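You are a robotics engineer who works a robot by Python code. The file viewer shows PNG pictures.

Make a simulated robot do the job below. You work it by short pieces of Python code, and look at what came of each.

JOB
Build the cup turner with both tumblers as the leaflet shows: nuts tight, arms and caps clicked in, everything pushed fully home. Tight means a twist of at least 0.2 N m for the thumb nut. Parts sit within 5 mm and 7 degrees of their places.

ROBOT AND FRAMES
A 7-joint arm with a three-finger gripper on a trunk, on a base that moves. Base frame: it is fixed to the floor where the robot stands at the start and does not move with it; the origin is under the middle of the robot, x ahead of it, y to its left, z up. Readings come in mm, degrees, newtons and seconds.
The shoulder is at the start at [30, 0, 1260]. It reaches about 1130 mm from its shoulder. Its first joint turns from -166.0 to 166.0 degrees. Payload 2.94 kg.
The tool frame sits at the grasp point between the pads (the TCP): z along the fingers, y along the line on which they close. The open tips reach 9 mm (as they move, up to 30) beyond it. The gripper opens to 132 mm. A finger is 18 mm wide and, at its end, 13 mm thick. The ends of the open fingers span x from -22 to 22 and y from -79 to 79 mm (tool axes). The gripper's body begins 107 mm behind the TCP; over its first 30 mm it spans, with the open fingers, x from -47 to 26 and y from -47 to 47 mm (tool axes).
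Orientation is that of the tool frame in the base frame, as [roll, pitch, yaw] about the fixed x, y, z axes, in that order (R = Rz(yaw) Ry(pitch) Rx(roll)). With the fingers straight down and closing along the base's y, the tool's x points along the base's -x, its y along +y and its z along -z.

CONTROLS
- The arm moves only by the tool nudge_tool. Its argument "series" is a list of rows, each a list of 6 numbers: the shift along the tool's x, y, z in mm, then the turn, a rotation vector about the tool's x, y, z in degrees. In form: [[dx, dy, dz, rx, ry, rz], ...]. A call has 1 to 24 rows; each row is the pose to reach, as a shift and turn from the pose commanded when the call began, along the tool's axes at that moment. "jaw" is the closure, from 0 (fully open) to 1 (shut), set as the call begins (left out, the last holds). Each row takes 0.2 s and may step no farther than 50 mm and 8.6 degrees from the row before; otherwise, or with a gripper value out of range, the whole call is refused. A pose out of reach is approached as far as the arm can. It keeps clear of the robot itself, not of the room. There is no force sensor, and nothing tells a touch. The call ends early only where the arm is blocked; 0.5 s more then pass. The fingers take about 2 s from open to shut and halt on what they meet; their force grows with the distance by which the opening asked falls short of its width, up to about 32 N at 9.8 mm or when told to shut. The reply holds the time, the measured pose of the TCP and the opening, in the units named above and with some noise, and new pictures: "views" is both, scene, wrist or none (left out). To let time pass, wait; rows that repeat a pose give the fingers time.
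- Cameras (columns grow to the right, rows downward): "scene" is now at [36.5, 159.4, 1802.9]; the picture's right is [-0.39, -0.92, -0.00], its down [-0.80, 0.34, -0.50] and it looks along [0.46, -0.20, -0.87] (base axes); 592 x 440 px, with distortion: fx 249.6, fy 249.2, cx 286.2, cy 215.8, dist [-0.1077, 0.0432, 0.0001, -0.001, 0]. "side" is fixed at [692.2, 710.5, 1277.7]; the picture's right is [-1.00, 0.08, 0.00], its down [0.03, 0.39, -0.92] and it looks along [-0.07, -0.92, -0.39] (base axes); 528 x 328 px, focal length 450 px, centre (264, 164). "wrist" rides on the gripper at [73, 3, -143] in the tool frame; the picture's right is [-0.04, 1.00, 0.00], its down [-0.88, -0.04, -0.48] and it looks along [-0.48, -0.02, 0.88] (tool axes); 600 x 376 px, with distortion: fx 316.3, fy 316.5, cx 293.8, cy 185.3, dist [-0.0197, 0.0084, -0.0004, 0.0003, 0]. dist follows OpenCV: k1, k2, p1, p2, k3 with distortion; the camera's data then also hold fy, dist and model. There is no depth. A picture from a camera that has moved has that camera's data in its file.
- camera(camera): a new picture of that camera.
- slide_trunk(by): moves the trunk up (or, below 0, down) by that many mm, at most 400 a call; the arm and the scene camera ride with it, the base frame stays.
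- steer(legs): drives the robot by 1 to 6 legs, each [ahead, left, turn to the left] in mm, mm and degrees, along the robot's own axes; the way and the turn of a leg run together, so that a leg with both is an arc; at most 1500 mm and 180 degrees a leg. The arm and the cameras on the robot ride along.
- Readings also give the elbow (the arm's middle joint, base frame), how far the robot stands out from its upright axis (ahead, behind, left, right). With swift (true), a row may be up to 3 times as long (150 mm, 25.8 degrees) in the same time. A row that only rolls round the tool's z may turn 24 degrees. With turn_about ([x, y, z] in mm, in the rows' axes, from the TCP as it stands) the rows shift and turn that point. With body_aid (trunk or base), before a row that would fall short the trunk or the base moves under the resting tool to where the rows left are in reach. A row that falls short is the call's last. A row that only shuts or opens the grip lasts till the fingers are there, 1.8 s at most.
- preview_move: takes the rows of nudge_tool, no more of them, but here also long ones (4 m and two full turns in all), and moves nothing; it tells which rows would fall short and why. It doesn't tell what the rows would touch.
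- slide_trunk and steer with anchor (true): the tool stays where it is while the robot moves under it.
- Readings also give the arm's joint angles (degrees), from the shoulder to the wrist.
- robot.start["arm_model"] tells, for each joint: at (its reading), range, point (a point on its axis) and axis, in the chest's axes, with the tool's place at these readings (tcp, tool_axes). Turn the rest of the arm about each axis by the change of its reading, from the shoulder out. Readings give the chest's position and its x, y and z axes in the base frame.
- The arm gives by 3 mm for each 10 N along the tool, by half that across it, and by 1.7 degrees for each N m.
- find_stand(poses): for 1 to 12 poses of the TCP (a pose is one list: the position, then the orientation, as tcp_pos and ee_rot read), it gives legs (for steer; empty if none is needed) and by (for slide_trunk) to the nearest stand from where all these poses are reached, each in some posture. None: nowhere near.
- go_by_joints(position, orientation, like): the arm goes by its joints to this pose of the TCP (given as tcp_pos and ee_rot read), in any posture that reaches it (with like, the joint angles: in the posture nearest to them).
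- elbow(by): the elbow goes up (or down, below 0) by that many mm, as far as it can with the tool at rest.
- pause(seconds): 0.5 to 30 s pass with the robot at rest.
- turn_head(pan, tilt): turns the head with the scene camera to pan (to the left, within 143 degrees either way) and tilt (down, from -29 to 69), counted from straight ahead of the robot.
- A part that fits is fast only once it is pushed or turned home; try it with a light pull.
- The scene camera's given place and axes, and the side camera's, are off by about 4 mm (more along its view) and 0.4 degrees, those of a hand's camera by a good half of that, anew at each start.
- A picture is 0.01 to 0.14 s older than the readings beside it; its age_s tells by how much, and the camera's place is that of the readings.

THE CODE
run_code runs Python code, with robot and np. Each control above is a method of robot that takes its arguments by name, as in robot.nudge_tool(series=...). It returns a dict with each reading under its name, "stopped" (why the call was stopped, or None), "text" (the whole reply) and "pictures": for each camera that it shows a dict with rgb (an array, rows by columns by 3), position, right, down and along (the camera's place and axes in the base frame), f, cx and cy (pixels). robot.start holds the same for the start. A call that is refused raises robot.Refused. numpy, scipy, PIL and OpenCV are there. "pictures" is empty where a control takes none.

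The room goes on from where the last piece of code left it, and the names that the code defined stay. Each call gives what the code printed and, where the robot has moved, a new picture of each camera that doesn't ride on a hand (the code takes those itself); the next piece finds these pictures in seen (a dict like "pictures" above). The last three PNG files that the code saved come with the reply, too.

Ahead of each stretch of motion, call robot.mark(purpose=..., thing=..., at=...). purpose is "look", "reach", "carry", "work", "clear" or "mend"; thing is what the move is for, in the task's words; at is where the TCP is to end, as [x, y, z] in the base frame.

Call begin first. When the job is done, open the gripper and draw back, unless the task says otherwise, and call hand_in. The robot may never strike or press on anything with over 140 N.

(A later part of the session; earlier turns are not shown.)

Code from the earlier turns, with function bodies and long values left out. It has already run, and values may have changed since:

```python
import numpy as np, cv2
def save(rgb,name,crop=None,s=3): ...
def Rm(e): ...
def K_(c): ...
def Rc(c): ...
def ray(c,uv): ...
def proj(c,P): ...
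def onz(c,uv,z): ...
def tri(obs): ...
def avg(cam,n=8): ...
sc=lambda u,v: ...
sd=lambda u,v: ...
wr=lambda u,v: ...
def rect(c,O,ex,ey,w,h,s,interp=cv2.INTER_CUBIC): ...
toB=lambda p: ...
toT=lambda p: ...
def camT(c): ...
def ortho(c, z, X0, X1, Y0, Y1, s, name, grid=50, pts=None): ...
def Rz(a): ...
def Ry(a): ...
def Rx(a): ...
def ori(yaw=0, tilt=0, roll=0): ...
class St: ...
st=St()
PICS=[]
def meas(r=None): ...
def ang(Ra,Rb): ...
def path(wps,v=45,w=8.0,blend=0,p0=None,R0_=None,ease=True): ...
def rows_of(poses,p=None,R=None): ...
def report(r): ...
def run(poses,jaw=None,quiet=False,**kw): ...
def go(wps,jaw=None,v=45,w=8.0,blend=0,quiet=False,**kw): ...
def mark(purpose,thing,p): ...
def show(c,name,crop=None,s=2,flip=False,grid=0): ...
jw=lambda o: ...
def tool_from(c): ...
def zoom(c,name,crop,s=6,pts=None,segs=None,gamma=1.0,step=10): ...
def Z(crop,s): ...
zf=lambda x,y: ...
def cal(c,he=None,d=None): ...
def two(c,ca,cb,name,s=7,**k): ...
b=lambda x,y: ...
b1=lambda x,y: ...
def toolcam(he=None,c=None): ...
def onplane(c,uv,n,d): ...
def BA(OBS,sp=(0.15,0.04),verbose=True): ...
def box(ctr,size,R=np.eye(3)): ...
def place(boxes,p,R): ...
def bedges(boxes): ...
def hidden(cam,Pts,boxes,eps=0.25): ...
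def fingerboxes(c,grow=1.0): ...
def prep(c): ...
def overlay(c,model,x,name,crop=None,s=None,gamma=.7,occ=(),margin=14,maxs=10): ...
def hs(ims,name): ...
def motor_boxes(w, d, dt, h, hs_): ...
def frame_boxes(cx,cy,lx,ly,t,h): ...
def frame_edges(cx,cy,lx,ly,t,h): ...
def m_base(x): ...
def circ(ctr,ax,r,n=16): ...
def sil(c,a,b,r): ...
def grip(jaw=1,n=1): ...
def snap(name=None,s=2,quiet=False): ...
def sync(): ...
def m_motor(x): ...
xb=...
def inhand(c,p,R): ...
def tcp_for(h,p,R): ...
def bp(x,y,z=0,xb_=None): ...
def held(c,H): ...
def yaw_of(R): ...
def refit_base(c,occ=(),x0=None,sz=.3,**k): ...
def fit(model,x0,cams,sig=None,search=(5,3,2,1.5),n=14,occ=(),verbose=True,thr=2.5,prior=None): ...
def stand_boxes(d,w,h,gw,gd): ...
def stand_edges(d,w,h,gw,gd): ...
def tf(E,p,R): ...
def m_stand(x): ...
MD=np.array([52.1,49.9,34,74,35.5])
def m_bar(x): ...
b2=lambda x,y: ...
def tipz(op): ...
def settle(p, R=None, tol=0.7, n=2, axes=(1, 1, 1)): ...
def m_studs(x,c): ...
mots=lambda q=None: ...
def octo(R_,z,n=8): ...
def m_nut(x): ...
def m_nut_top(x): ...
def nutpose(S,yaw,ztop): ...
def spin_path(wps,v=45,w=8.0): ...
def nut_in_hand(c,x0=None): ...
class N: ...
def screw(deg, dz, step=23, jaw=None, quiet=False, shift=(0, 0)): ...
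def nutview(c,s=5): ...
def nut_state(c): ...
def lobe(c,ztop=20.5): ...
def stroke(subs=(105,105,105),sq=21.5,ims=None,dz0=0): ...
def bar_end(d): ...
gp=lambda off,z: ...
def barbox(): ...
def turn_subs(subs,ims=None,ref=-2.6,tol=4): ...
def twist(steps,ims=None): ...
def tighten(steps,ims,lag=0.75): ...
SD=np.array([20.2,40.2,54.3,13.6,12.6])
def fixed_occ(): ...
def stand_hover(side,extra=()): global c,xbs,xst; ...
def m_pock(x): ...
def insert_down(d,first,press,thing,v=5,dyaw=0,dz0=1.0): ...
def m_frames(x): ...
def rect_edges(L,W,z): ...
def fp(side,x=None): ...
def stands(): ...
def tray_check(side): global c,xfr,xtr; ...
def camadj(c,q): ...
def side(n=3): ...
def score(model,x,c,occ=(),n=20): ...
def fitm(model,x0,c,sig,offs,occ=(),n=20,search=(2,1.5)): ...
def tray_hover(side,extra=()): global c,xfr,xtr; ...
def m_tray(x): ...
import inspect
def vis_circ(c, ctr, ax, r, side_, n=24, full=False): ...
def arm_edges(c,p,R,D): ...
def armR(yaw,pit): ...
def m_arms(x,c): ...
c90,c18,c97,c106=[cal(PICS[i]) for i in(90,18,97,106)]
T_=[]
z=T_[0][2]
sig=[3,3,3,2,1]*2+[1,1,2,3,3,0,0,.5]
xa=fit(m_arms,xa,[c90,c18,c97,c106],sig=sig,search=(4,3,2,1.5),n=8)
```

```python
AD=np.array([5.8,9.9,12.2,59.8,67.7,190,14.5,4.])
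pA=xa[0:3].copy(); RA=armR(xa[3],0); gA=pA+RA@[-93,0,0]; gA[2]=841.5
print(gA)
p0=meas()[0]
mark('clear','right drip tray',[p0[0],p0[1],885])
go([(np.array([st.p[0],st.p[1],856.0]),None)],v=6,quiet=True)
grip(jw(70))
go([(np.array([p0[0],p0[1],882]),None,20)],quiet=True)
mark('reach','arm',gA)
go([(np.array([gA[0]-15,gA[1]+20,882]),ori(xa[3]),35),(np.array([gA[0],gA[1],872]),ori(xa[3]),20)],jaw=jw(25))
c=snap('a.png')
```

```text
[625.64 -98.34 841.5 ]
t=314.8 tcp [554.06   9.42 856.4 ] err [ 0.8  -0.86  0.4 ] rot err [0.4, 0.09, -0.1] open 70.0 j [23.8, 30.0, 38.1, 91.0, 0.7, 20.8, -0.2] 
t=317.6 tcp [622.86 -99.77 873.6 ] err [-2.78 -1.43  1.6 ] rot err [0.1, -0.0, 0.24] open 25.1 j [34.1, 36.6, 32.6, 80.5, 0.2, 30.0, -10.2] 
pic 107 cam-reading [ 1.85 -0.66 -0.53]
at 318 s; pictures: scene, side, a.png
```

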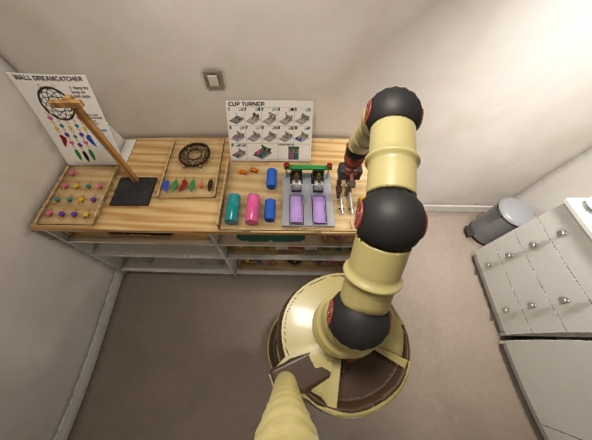

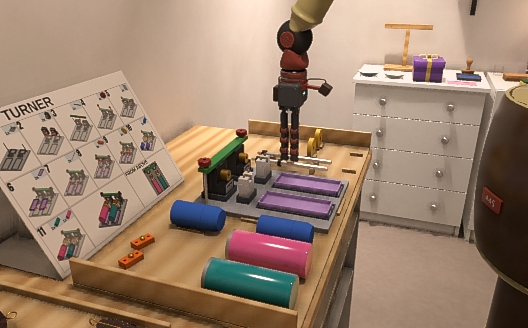

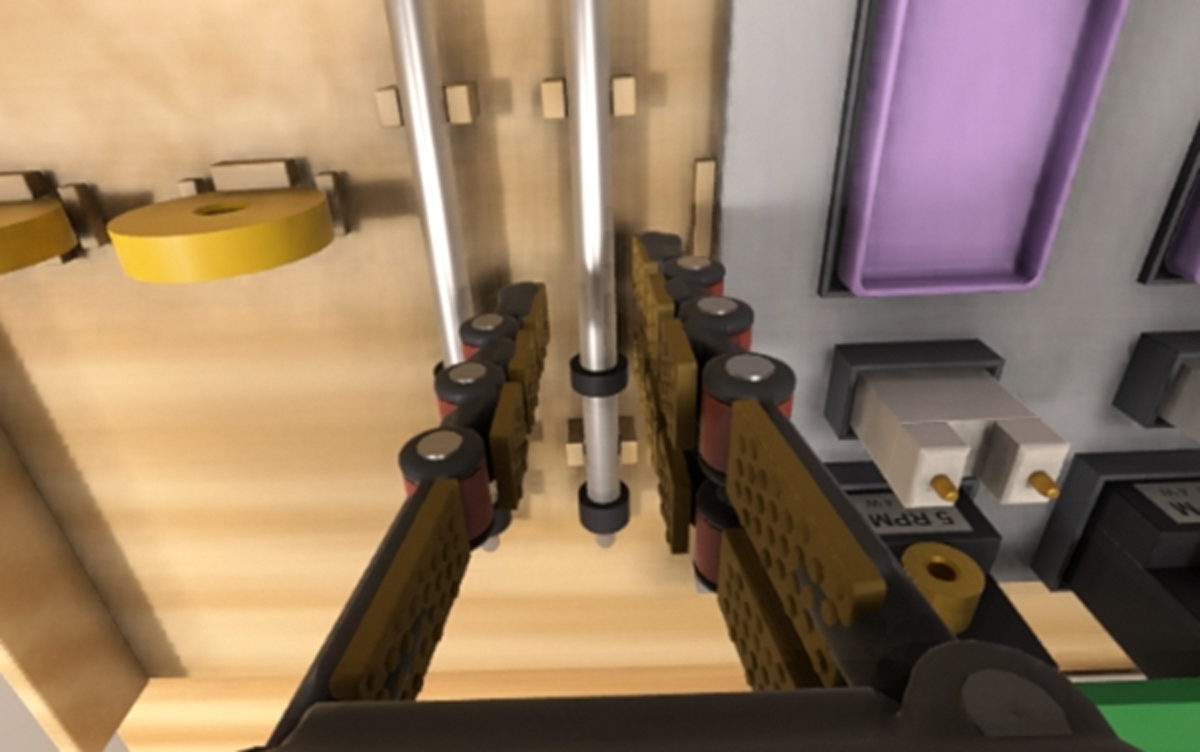

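```python
xa2=xa.copy(); xa2[10:18]=AD; xa2[4]=xa2[9]=0
xa2=fit(m_arms,xa2,[c],sig=[3,3,0.5,2,0]*2+[0]*8,search=(3,2,1.5),n=8)
overlay(c,m_arms,xa2,'a.png',crop=(180,0,380,290),s=3)
for z in(815,820): print('cleat',onz(c,wr(696,160),z),onz(c,wr(714,160),z))
print('cradle',onz(c,wr(543,80),826),onz(c,wr(634,115),826))
c107=c
```

```text
fit [ 717.49  -99.41  825.94   -1.01    0.    717.92 -144.48  825.88   -0.7     0.      5.8     9.9    12.2    59.8    67.7   190.     14.5     4.  ] sd [0.3  0.12 0.39 0.08 3.   0.62 0.5  0.25] n [342] med px [0.25]
cleat [587.92 -64.94 815.  ] [588.24 -59.44 815.  ]
cleat [586.99 -65.75 820.  ] [587.3  -60.38 820.  ]
cradle [ 562.23 -108.82  826.  ] [572.66 -84.28 826.  ]
at 318 s; pictures: a.png
```

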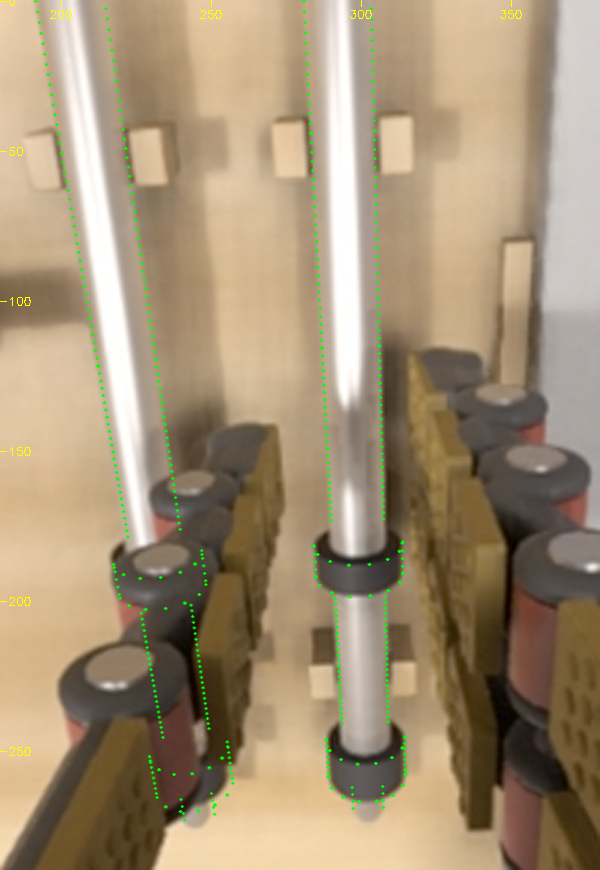

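```python
gA=np.array([624.0,-97.9,841.5])
go([(gA+[0.5,0.3,8],ori(-1.0),15),(gA+[0.5,0.3,0],None,8)])
c=snap('a.png')
```

```text
t=318.7 tcp [ 623.83 -100.    843.3 ] err [-0.67 -2.4   1.8 ] rot err [0.1, -0.0, 0.2] open 25.1 j [34.0, 39.7, 33.2, 78.7, 0.2, 28.2, -10.1] 
pic 108 cam-reading [ 2.86  0.31 -0.44]
at 319 s; pictures: scene, side, a.png
```

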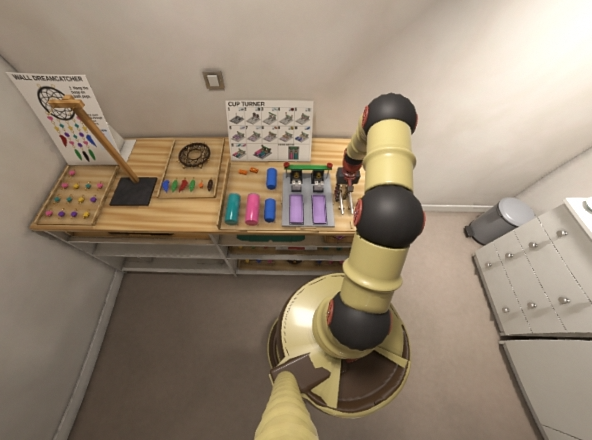

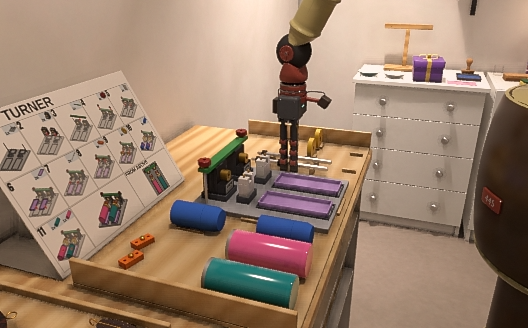

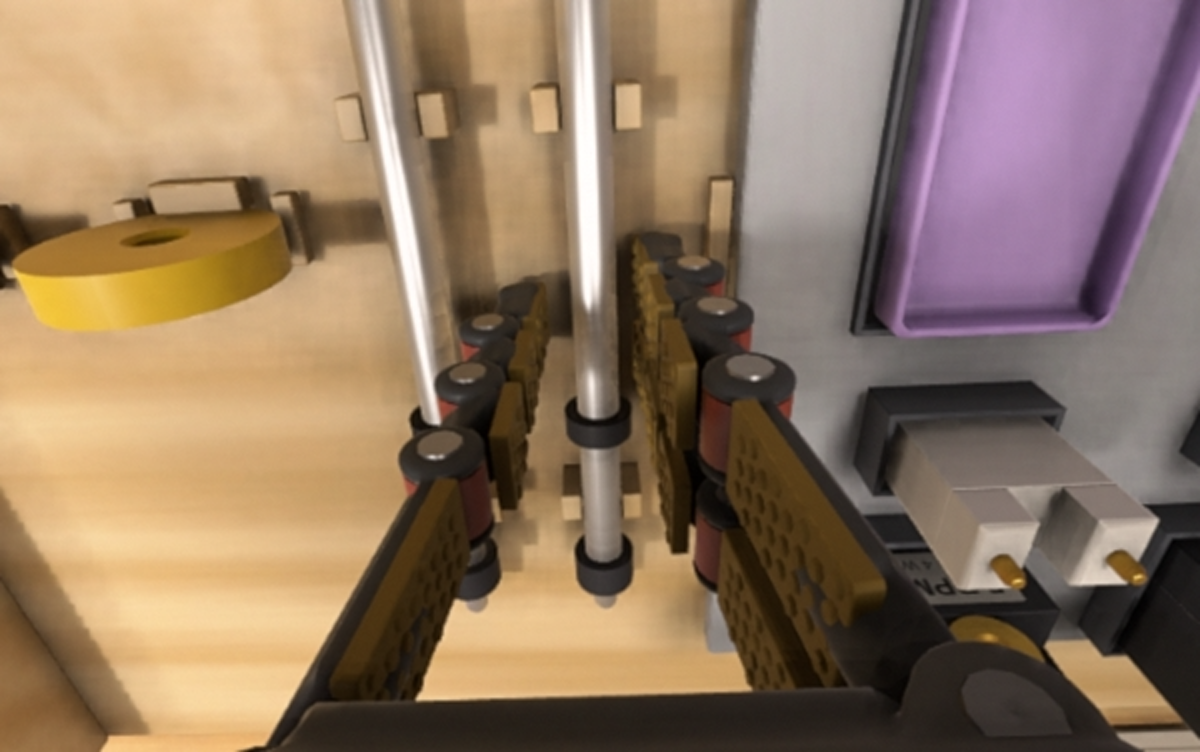

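```python
def m_arm(x,c): return arm_edges(c,x[:3],armR(x[3],x[4]),AD),[]
x1=fit(m_arm,xa2[:5],[c],sig=[3,3,0.5,2,0],search=(3,2,1.5),n=8)
h=inhand(c,x1[:3],armR(x1[3],0)); print(h[0], 'shaft at tcp', inhand(c,x1[:3]+armR(x1[3],0)@[-93,0,0],np.eye(3))[0])
dy=inhand(c,x1[:3]+armR(x1[3],0)@[-93,0,0],np.eye(3))[0][1]
go([(st.p+[0,float(np.clip(dy,-2,2)),-1.3],None)],jaw=1)
grip(1)
c=snap('a.png')
```

```text
fit [ 717.69 -100.29  825.87   -0.92    0.  ] sd [0.3  0.1  0.34 0.06] n [316] med px [0.28]
[-93.86   0.99  17.43] shaft at tcp [-0.86  1.19 17.43]
t=319.4 tcp [624.08 -97.28 841.2 ] err [-0.42 -0.87  1.  ] rot err [0.2, 0.1, 0.2] open 11.3 j [33.9, 39.9, 33.2, 78.5, 0.2, 28.1, -10.0] 
t=319.7 tcp [624.12 -97.38 841.2 ] err [-0.38 -0.96  1.  ] rot err [0.2, 0.1, 0.2] open 11.3 j [33.9, 39.9, 33.2, 78.5, 0.2, 28.1, -10.0] 
pic 109 cam-reading [ 2.1  -0.17 -1.02]
at 320 s; pictures: scene, side, a.png
```

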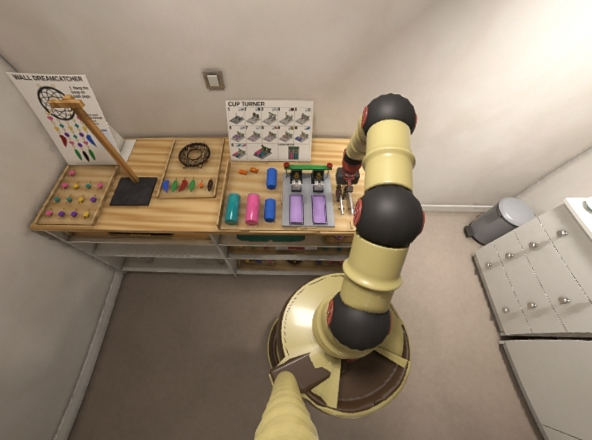

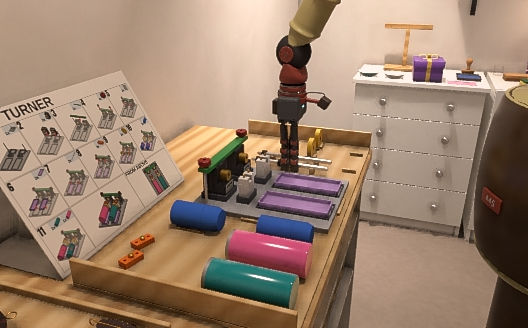

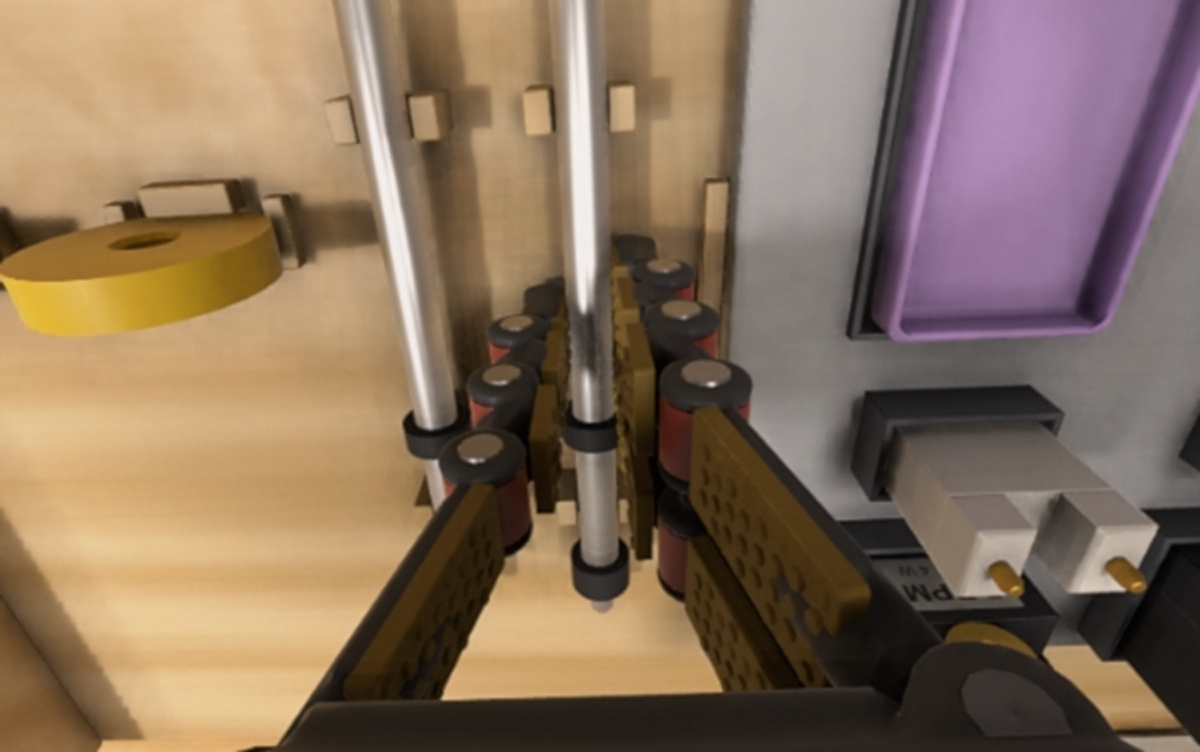

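```python
x1=fit(m_arm,x1,[c],sig=[3,3,0.5,2,0],search=(3,2,1.5),n=8)
HA=inhand(c,x1[:3],armR(x1[3],0)); print(HA[0],yaw_of(HA[1]))
ZAX=49.5
def arm_tcp(H,x,y,z,pit=0): return tcp_for(H,bp(x,y,ZAX+z),armR(xb[2],pit))
pt,Rt=arm_tcp(HA,-40.7,-52,20); print(pt)
mark('carry','arm',arm_tcp(HA,-40.7,-52,0)[0])
p0=st.p.copy()
go([(p0+[0,0,15],None,12),(np.array([p0[0]-6,p0[1]+8,895]),Rt,35),(np.array([pt[0]-3,p0[1]+35,pt[2]+7]),Rt,35),(pt+[0,-10,6],Rt,35),(pt,Rt,10)])
c=snap('a.png')
```

```text
fit [717.57 -98.86 825.98  -0.91   0.  ] sd [0.31 0.13 0.36 0.07] n [184] med px [0.17]
[-93.5   -0.23  15.05] -179.8884150029254
[596.69   6.93 905.92]
t=322.0 tcp [595.15   5.78 907.4 ] err [-1.54 -1.15  1.48] rot err [0.3, -0.1, 0.04] open 11.3 j [24.3, 28.8, 34.4, 87.8, 1.1, 28.8, -1.2] 
pic 110 cam-reading [ 1.08 -1.24 -0.64]
at 322 s; pictures: scene, side, a.png
```

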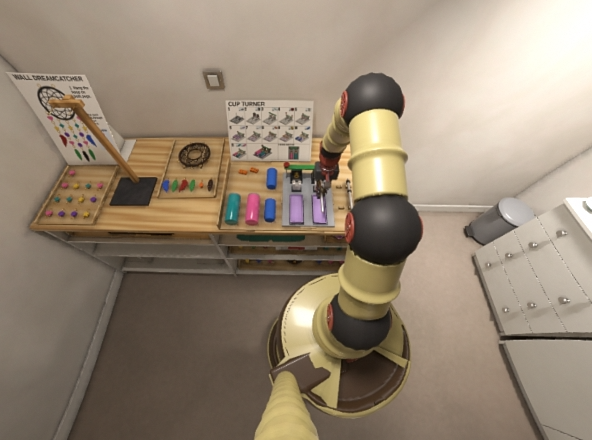

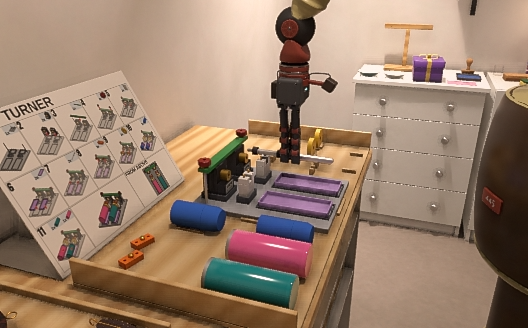

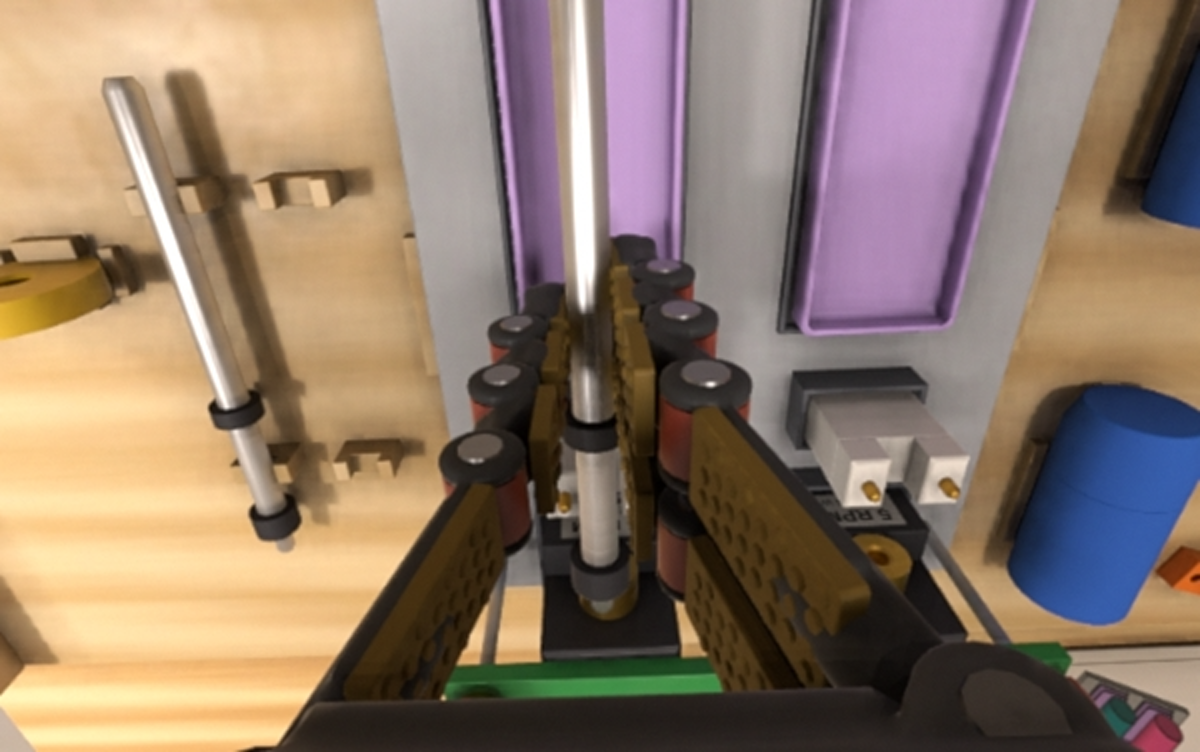

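```python
def cyl_edges(c,p,ax,r,L,n=14,full=False):
    # cylinder from p along ax by L
    p=np.array(p,float); ax=np.array(ax,float)
    return sil(c,p,p+ax*L,r)+vis_circ(c,p,ax,r,-1,n,full)+vis_circ(c,p+ax*L,ax,r,1,n,full)
def m_asm(x,c):
    # x: X,Y,yaw,z, coupling face x, axis height, stand x
    q=x[:4]; R=Rz(x[2]); E=[];B=[]
    E0,B0=m_base(np.r_[q,xb[4:]]); E+=E0; B+=B0
    for s in(-1,1):
        p=bp(x[6],52*s,0,q); E+=tf(stand_edges(*SD),p,R); B+=place(stand_boxes(*SD),p,R)
        pc=bp(x[4],52*s,x[5],q); E+=cyl_edges(c,pc,R[:,0],11,12,full=True)+circ(pc,R[:,0],4.5,10)
        for t in(-13,13): E+=sil(c,bp(x[6],52*s+t,55.5,q),bp(x[6],52*s+t,61,q),2.5)
    return E,B+mots(q)
def armbox(p,R): return place([box([-90,0,0],[200,14,14]),box([-6,0,0],[13,21,21]),box([-64,0,0],[9,21,21]),box([7,0,0],[16,9,9])],p,R)
def traybox(): return [box(bp(-175,52*s,6),[147,58,12],Rz(xb[2])) for s in(-1,1)]
p,R=held(c,HA)
x1=fit(m_arm,np.r_[p,yaw_of(R),0],[c],sig=[2,2,0,2,1],search=(2,1.5),n=8)
print('held',p,yaw_of(R))
xs0=np.r_[xb[:4],-25,49.5,-65.1]
xs=fit(m_asm,xs0,[c],sig=[3,3,1,0.5,0,0,0],occ=armbox(p,R)+traybox(),search=(4,3,2,1.5),n=8)
overlay(c,m_asm,xs,'a.png',crop=(250,170,500,345),s=4,occ=armbox(p,R)+fingerboxes(c))
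overlay(c,m_arm,x1,'b.png',crop=(250,190,350,330),s=6)
```

```text
fit [688.64   4.08 892.35  -1.02  -0.1 ] sd [0.25 0.13 0.07 0.31] n [193] med px [0.27]
held [688.64   4.38 892.35] -0.9124568037227321
fit [730.89  58.55  -1.19 821.33 -25.    49.5  -65.1 ] sd [0.47 0.5  0.23 0.49] n [39] med px [0.59]
at 322 s; pictures: a.png, b.png
```

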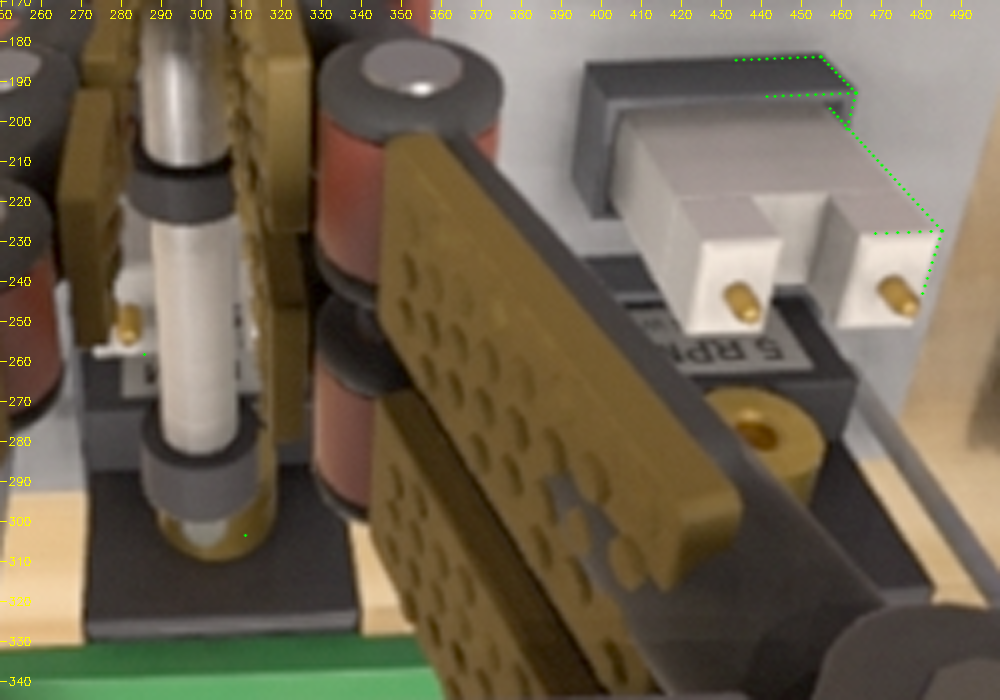

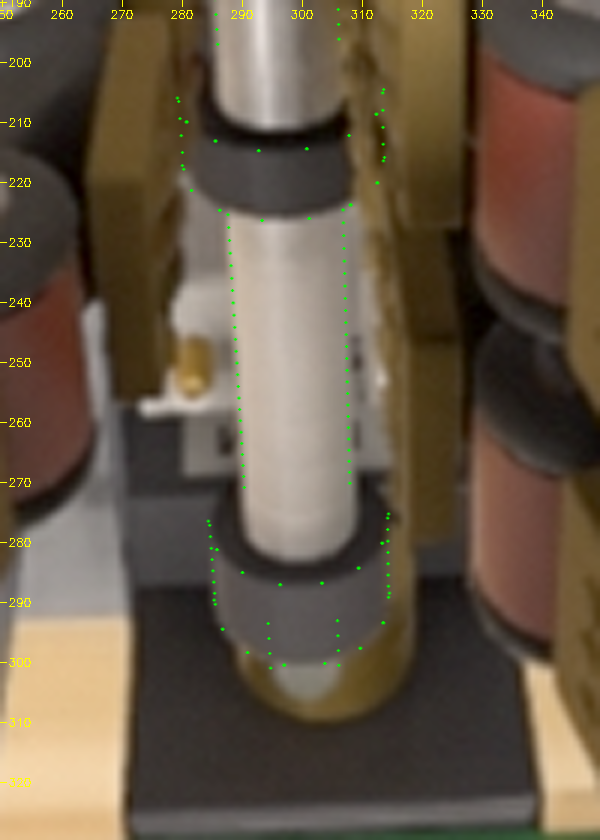

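```python
_fb=fingerboxes if not '_fb' in globals() else _fb
_hid=hidden if not '_hid' in globals() else _hid
def fingerboxes(c,grow=1.0): return [] if 'mask' in c else _fb(c,grow)
def hidden(cam,Pts,boxes,eps=0.25):
    h=_hid(cam,Pts,boxes,eps)
    if 'mask' in cam:
        uv=np.nan_to_num(proj(cam,Pts)); H,W=cam['mask'].shape
        u=np.clip(np.round(uv[:,0]).astype(int),0,W-1); v=np.clip(np.round(uv[:,1]).astype(int),0,H-1)
        h|=cam['mask'][v,u]>0
    return h
def mkmask(polys,grow=2):
    m=np.zeros((376,600),np.uint8)
    for P_ in polys: cv2.fillPoly(m,[np.round(np.array(P_)/2).astype(np.int32)],1)
    m[343:]=1
    return cv2.dilate(m,np.ones((2*grow+1,2*grow+1),np.uint8))
M12=mkmask([[(525,283),(562,275),(566,420),(556,512),(532,515),(505,555),(440,700),(305,700),(445,490),(440,440),(468,380),(488,320)],
 [(612,235),(655,238),(695,265),(718,320),(752,370),(750,420),(945,645),(1030,645),(1130,752),(728,700),(688,598),(658,590),(655,558),(636,558),(617,420)]],1)
c['mask']=M12
x1=fit(m_arm,np.r_[p,yaw_of(R),0],[c],sig=[2,2,0,2,1],search=(3,2,1.5),n=8)
def m_asm(x,c):
    q=x[:4]; R=Rz(x[2]); E=[];B=[]
    E0,B0=m_base(np.r_[q,xb[4:]]); E+=E0; B+=B0
    for s in(-1,1):
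        p=bp(x[6],52*s,0,q); E+=tf(stand_edges(*SD),p,R); B+=place(stand_boxes(*SD),p,R)
        pc=bp(x[4],52*s,x[5],q); E+=cyl_edges(c,pc,R[:,0],11,16,full=True)+circ(pc,R[:,0],4.5,10)
        for t in(-13,13): E+=sil(c,bp(x[6],52*s+t,55.5,q),bp(x[6],52*s+t,61,q),2.5)
        E+=m_motor(np.r_[bp(0,52*s,0,q)[:2],x[2],x[3],MD])[0]
    return E,B+mots(q)
xs=fit(m_asm,xs0,[c],sig=[3,3,1,0.5,0,0,0],occ=armbox(p,R)+traybox()+barbox(),search=(4,3,2,1.5),n=8)
overlay(c,m_asm,xs,'a.png',crop=(250,170,500,345),s=4,occ=armbox(p,R))
overlay(c,m_arm,x1,'b.png',crop=(250,190,350,330),s=6)
```

```text
fit [688.73   4.11 892.35  -1.02  -0.2 ] sd [0.24 0.11 0.06 0.3 ] n [241] med px [0.31]
fit [730.47  58.08  -0.41 822.94 -25.    49.5  -65.1 ] sd [0.18 0.13 0.09 0.18] n [465] med px [0.56]
at 322 s; pictures: a.png, b.png
```

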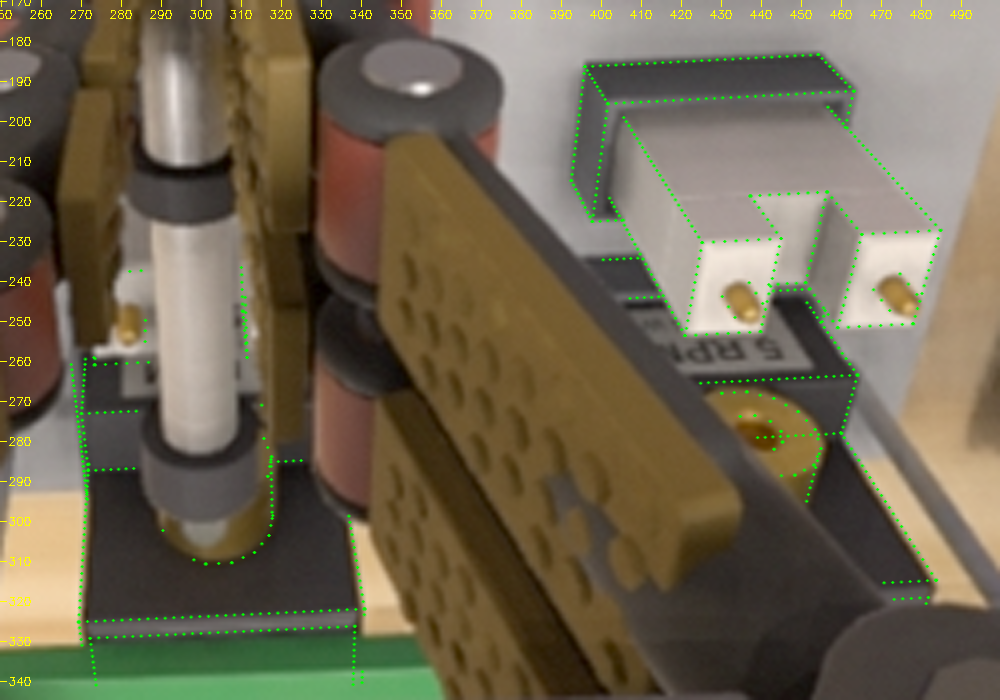

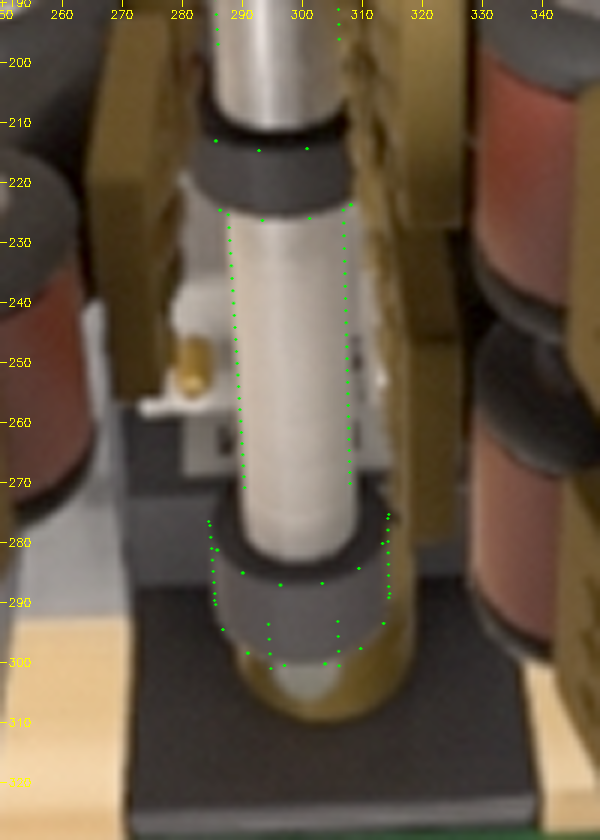

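```python
print('stand back edge',onz(c,(277,258.7),876.2),'pin top',onz(c,(281.7,253),882))
c107['mask']=mkmask([[(500,283),(548,280),(550,420),(520,512),(470,560),(415,700),(275,700),(405,490),(400,440),(435,380),(460,320)],
 [(630,232),(682,232),(725,265),(755,320),(795,370),(792,420),(950,645),(1030,645),(1130,752),(750,700),(695,585),(668,555),(632,330)]],1)
def m_lane(x,c):
    # stand (x,y), motor (x,y), yaw, z, coupling face rel. motor, axis height
    R=Rz(x[4]); E=[];B=[]
    p=np.array([x[0],x[1],x[5]]); E+=tf(stand_edges(*SD),p,R); B+=place(stand_boxes(*SD),p,R)
    pm=np.array([x[2],x[3],x[5]]); pc=pm+R@[x[6],0,x[7]]
    E+=cyl_edges(c,pc,R[:,0],x[8],16,full=True)
    e,b=m_motor(np.r_[pm[:2],x[4],x[5],MD]); E+=e;B+=b
    return E,B
xl0=np.r_[bp(-65.1,-52)[:2],bp(0,-52)[:2],xb[2],821.2,-25,49.5,11]
xl=fit(m_lane,xl0,[c107],sig=[3,3,3,3,.5,0,2,1.5,.5],occ=barbox()+place(m_base(xb)[1],np.zeros(3),np.eye(3)),search=(4,3,2,1.5),n=8)
overlay(c107,m_lane,xl,'a.png',crop=(400,170,580,345),s=5)
xl2=fit(m_lane,xl,[c],sig=[3,3,3,3,0,0,0,0,0],occ=barbox()+armbox(p,R)+m_base(xb)[1],search=(4,3,2,1.5),n=10)
overlay(c,m_lane,xl2,'b.png',crop=(250,190,350,340),s=6,occ=armbox(p,R))
print(xl0)
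```

```text
stand back edge [674.83 -10.96 876.2 ] pin top [664.91  -6.75 882.  ]
fit [665.87   7.5  729.56   4.69  -0.97 821.2  -25.46  51.87  11.61] sd [0.09 0.09 0.29 0.31 0.27 0.4  0.45 0.1 ] n [262] med px [0.19]
fit [664.88   7.51 728.06   6.12  -0.97 821.2  -25.46  51.87  11.61] sd [0.27 3.   0.21 0.13] n [118] med px [0.25]
[665.75   5.79 730.84   4.71  -0.95 821.2  -25.    49.5   11.  ]
at 322 s; pictures: a.png, b.png
```

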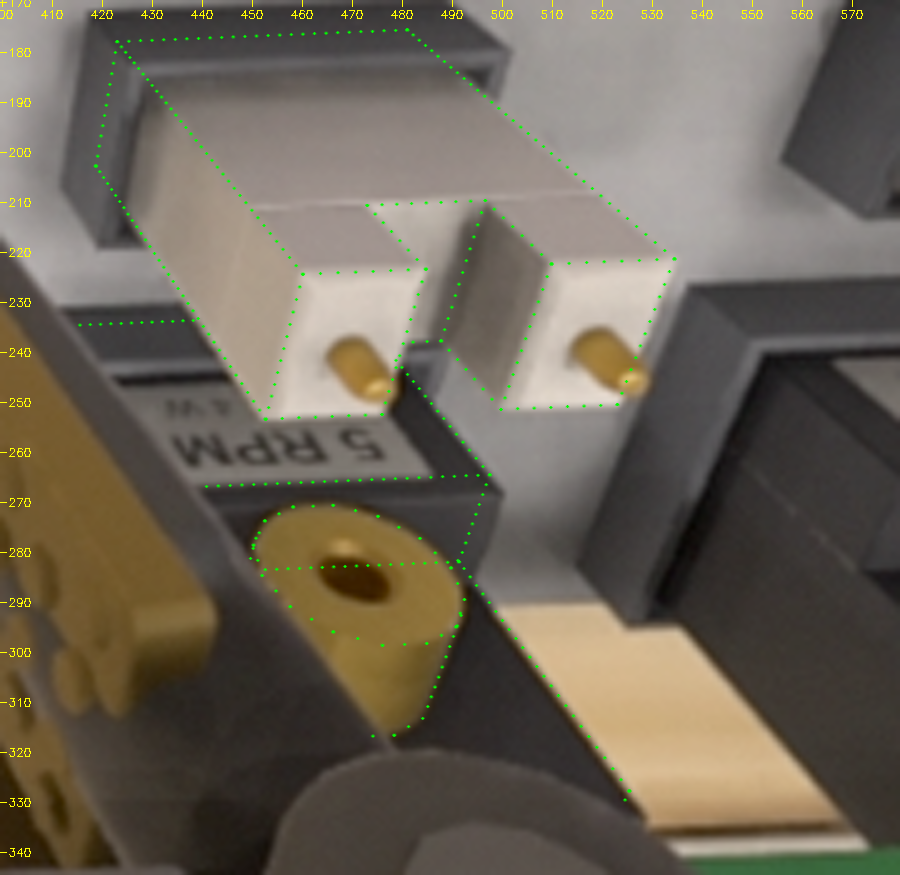

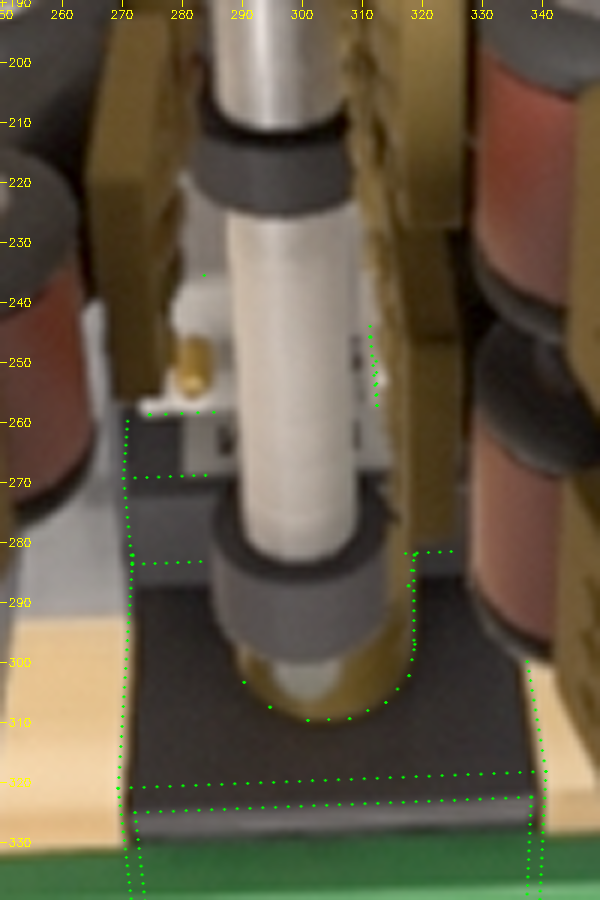

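```python
tgt=c['tp']+[1.1,2.1,0]; print('target tcp xy',tgt)
Rg=Rz(0.25)@st.R
go([(st.p+[1.1,2.1,-6.5],Rg)],v=4)
c=snap(); c['mask']=M12
p,R=held(c,HA); print('arm',p,'back edge')
zoom(c,'a.png',(250,190,350,340),6,gamma=.7)
```

```text
target tcp xy [596.25   7.88 907.4 ]
t=322.7 tcp [598.04   6.15 901.1 ] err [ 0.25 -2.87  1.68] rot err [0.3, -0.0, 0.19] open 11.3 j [24.2, 29.6, 34.5, 87.2, 1.2, 28.6, -1.6] 
pic 111 cam-reading [ 0.55 -0.2  -0.94]
arm [691.51   5.4  885.88] back edge
at 323 s; pictures: scene, side, a.png
```

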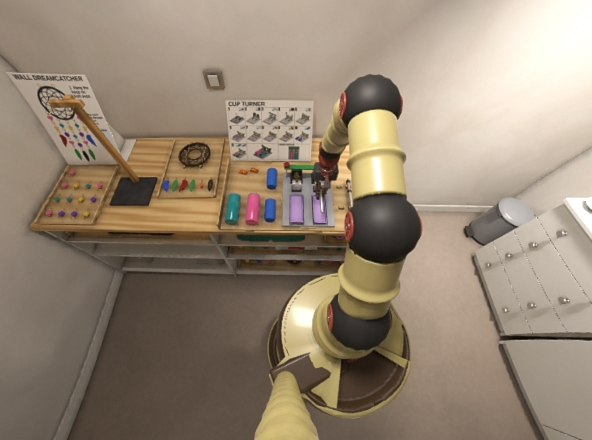

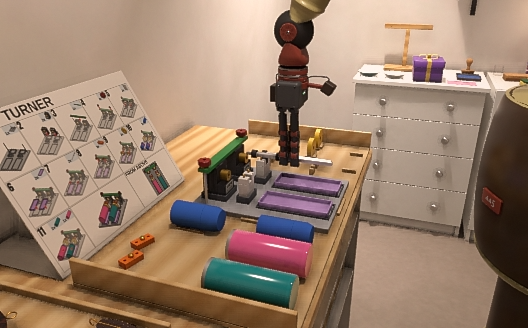

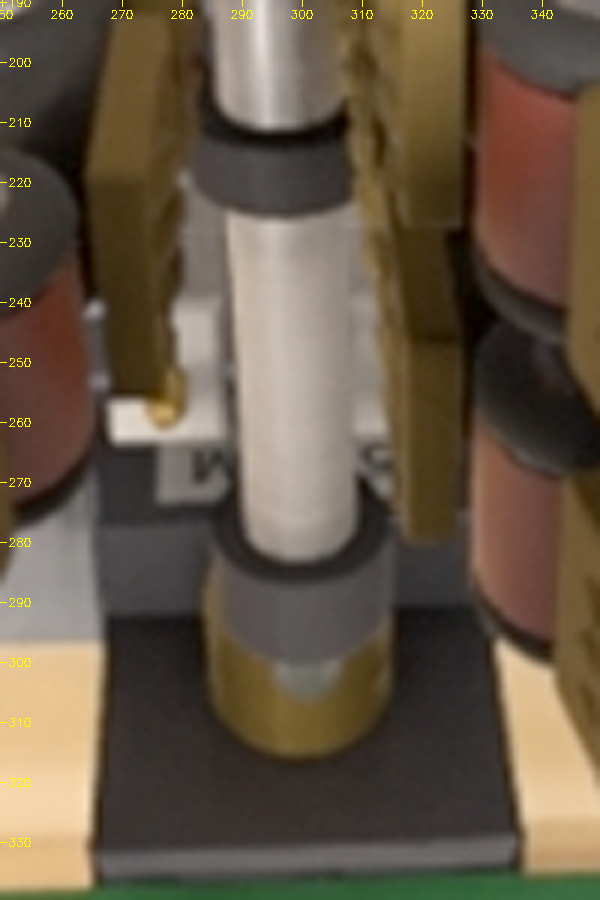

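```python
print('stand back edge',onz(c,(277,263.3),876.2),'outer corner',onz(c,(267.7,263.3),876.2),'groove edge',onz(c,(287.3,258),876.2),'pin top',onz(c,(277,258.5),883))
print('coupling centre top',onz(c,(300,315.5),882.3), 'arm',p, 'at stand', p+R@[-26,0,0],'tip',p+R@[14.5,0,0])
print('motor edge',onz(c,(266,331.5),895),onz(c,(335.5,329),895))
```

```text
stand back edge [676.24  -9.71 876.2 ] outer corner [675.84 -16.1  876.2 ] groove edge [671.93  -2.33 876.2 ] pin top [665.97  -8.71 883.  ]
coupling centre top [722.71   4.08 882.3 ] arm [691.51   5.4  885.88] at stand [665.51   5.63 885.88] tip [706.     5.27 885.88]
motor edge [722.2  -20.44 895.  ] [722.92  28.85 895.  ]
at 323 s; pictures: none, as the robot has not moved
```

```python
c111=c
go([(st.p+[-0.7,-1.1,-3],None,3),(st.p+[-0.7,-1.1,-15.3],None,3.5)])
c=snap(); c['mask']=M12
p,R=held(c,HA); print('arm',p)
x1=fit(m_arm,np.r_[p,yaw_of(R),0],[c],sig=[2,2,0,2,1],search=(3,2,1.5),n=8)
zoom(c,'a.png',(250,190,350,345),6,gamma=.7)
s_=side(3); q=proj(s_,np.array([bp(-60,-52,50)]))[0].astype(int); zoom(s_,'b.png',(q[0]-45,q[1]-35,q[0]+85,q[1]+30),8,gamma=.8)
```

```text
t=324.6 tcp [597.98   6.78 885.4 ] err [ 0.9  -1.14  1.28] rot err [0.2, -0.1, 0.39] open 11.3 j [24.3, 31.0, 35.0, 86.4, 1.2, 27.2, -1.7] 
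pic 112 cam-reading [ 0.4  -1.9  -0.61]
arm [691.48   6.33 870.35]
fit [691.53   6.11 870.35  -0.39  -0.15] sd [0.25 0.13 0.07 0.31] n [225] med px [0.28]
at 325 s; pictures: scene, side, a.png, b.png
```

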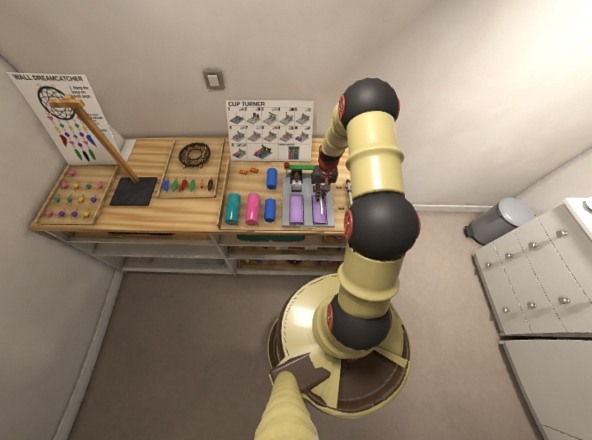

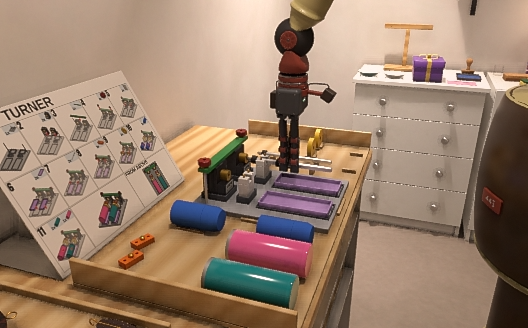

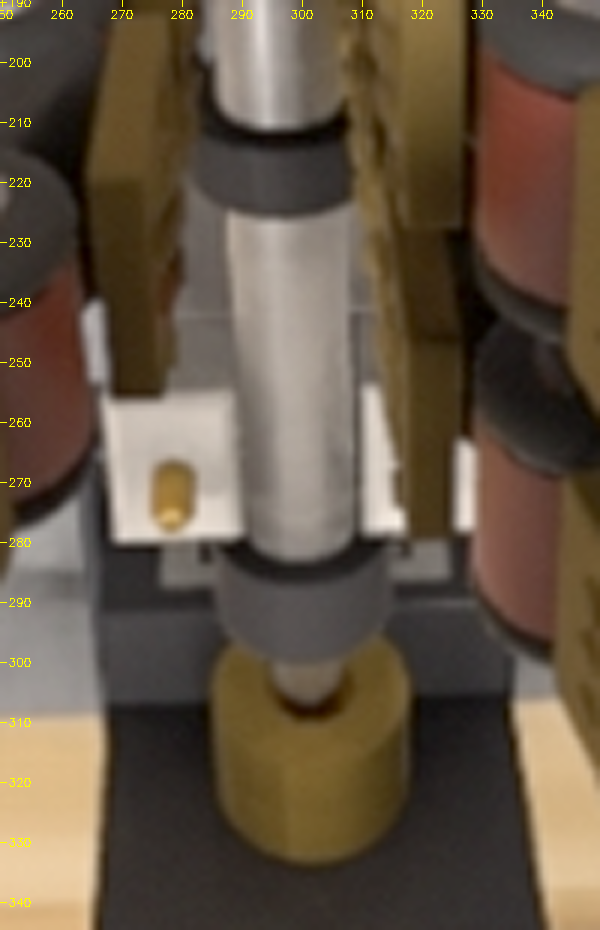

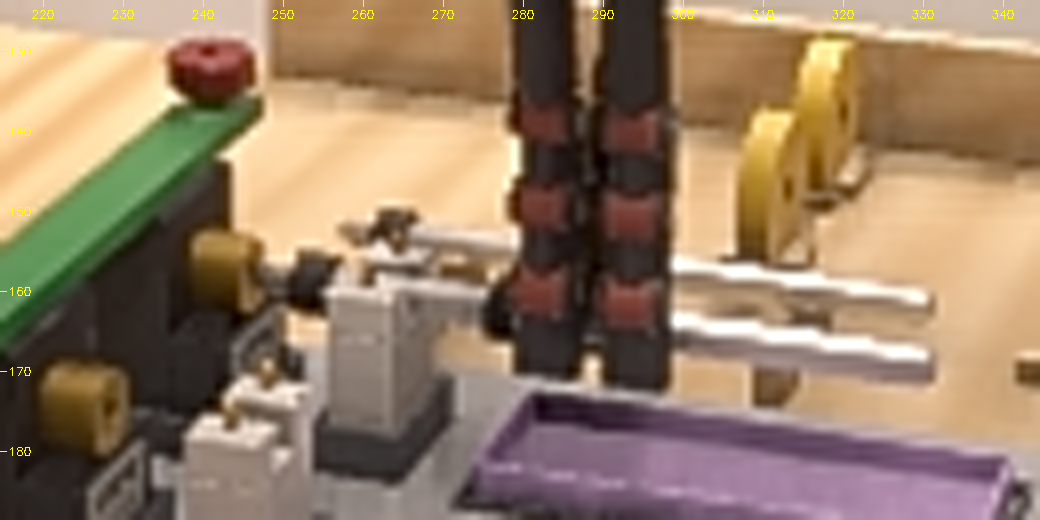

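```python
ux=Rz(-0.7)[:,0]
p_in=st.p.copy()
mark('work','arm',meas()[0]+ux*15.5)
go([(p_in+ux*15.0+[0,0.2,0],None,3.5)])
c=snap(); c['mask']=M12
p,R=held(c,HA); print('arm',p)
x1=fit(m_arm,np.r_[p,yaw_of(R),0],[c],sig=[2,2,0,2,1],search=(3,2,1.5),n=8)
zoom(c,'a.png',(250,190,350,345),6,gamma=.7)
s_=side(3); zoom(s_,'b.png',(215,125,345,190),8,gamma=.8)
```

```text
t=325.9 tcp [611.34   6.87 884.9 ] err [-0.75 -1.07  0.78] rot err [0.3, -0.2, -0.11] open 11.3 j [24.1, 32.5, 34.2, 84.4, 1.1, 28.6, -1.1] 
pic 113 cam-reading [ 0.43  1.02 -0.71]
arm [704.85   5.63 870.01]
fit [705.79   5.47 870.01  -0.89  -1.05] sd [0.23 0.13 0.07 0.29] n [238] med px [0.27]
at 326 s; pictures: scene, side, a.png, b.png
```

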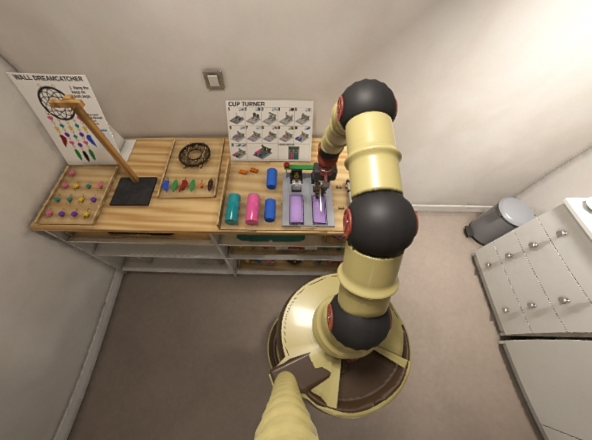

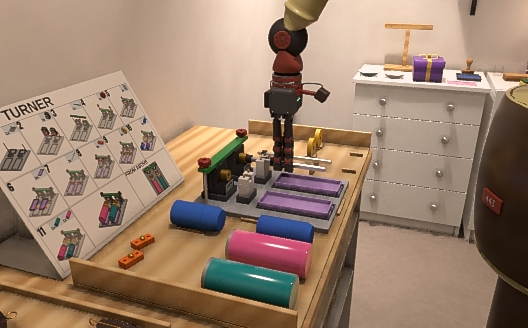

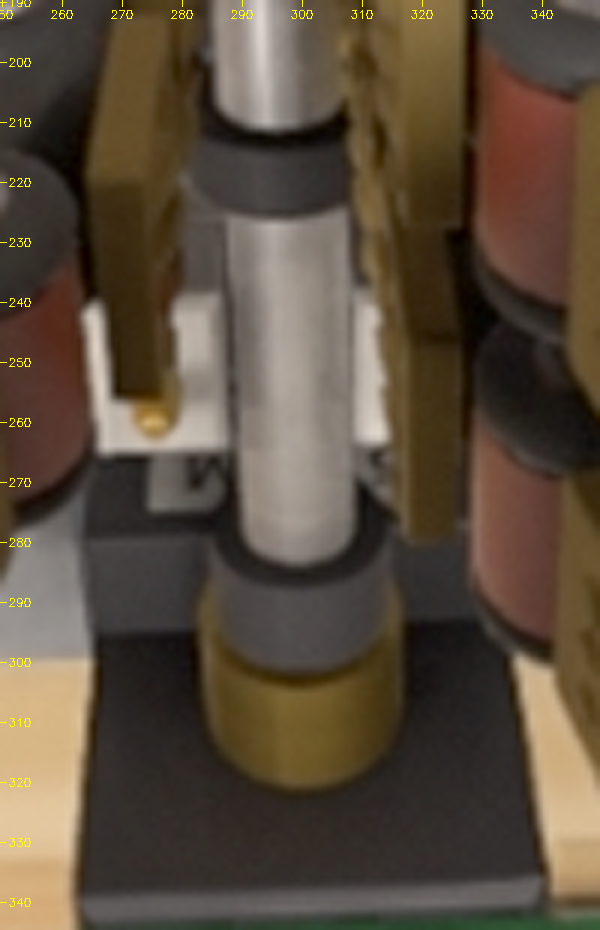

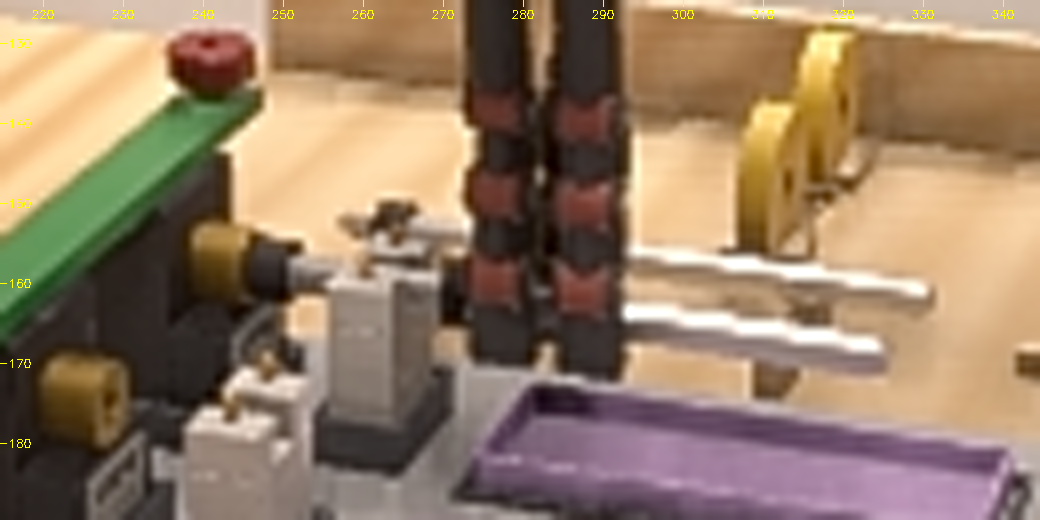

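```python
c113=c
p_mid=st.p.copy()
go([(p_mid+ux*6.0,None,2.5)])
c=snap(); c['mask']=M12; c114=c
a=zoom(c113,None,(255,200,345,345),6,gamma=.7); b=zoom(c,None,(255,200,345,345),6,gamma=.7); hs([a,b],'a.png')
```

```text
t=326.6 tcp [613.1    7.09 887.  ] err [-4.99 -0.79  2.88] rot err [0.2, 0.4, -0.01] open 11.3 j [24.1, 33.4, 33.7, 83.5, 0.9, 29.9, -0.9] 
pic 114 cam-reading [-0.62 -0.58 -1.15]
at 327 s; pictures: scene, side, a.png
```

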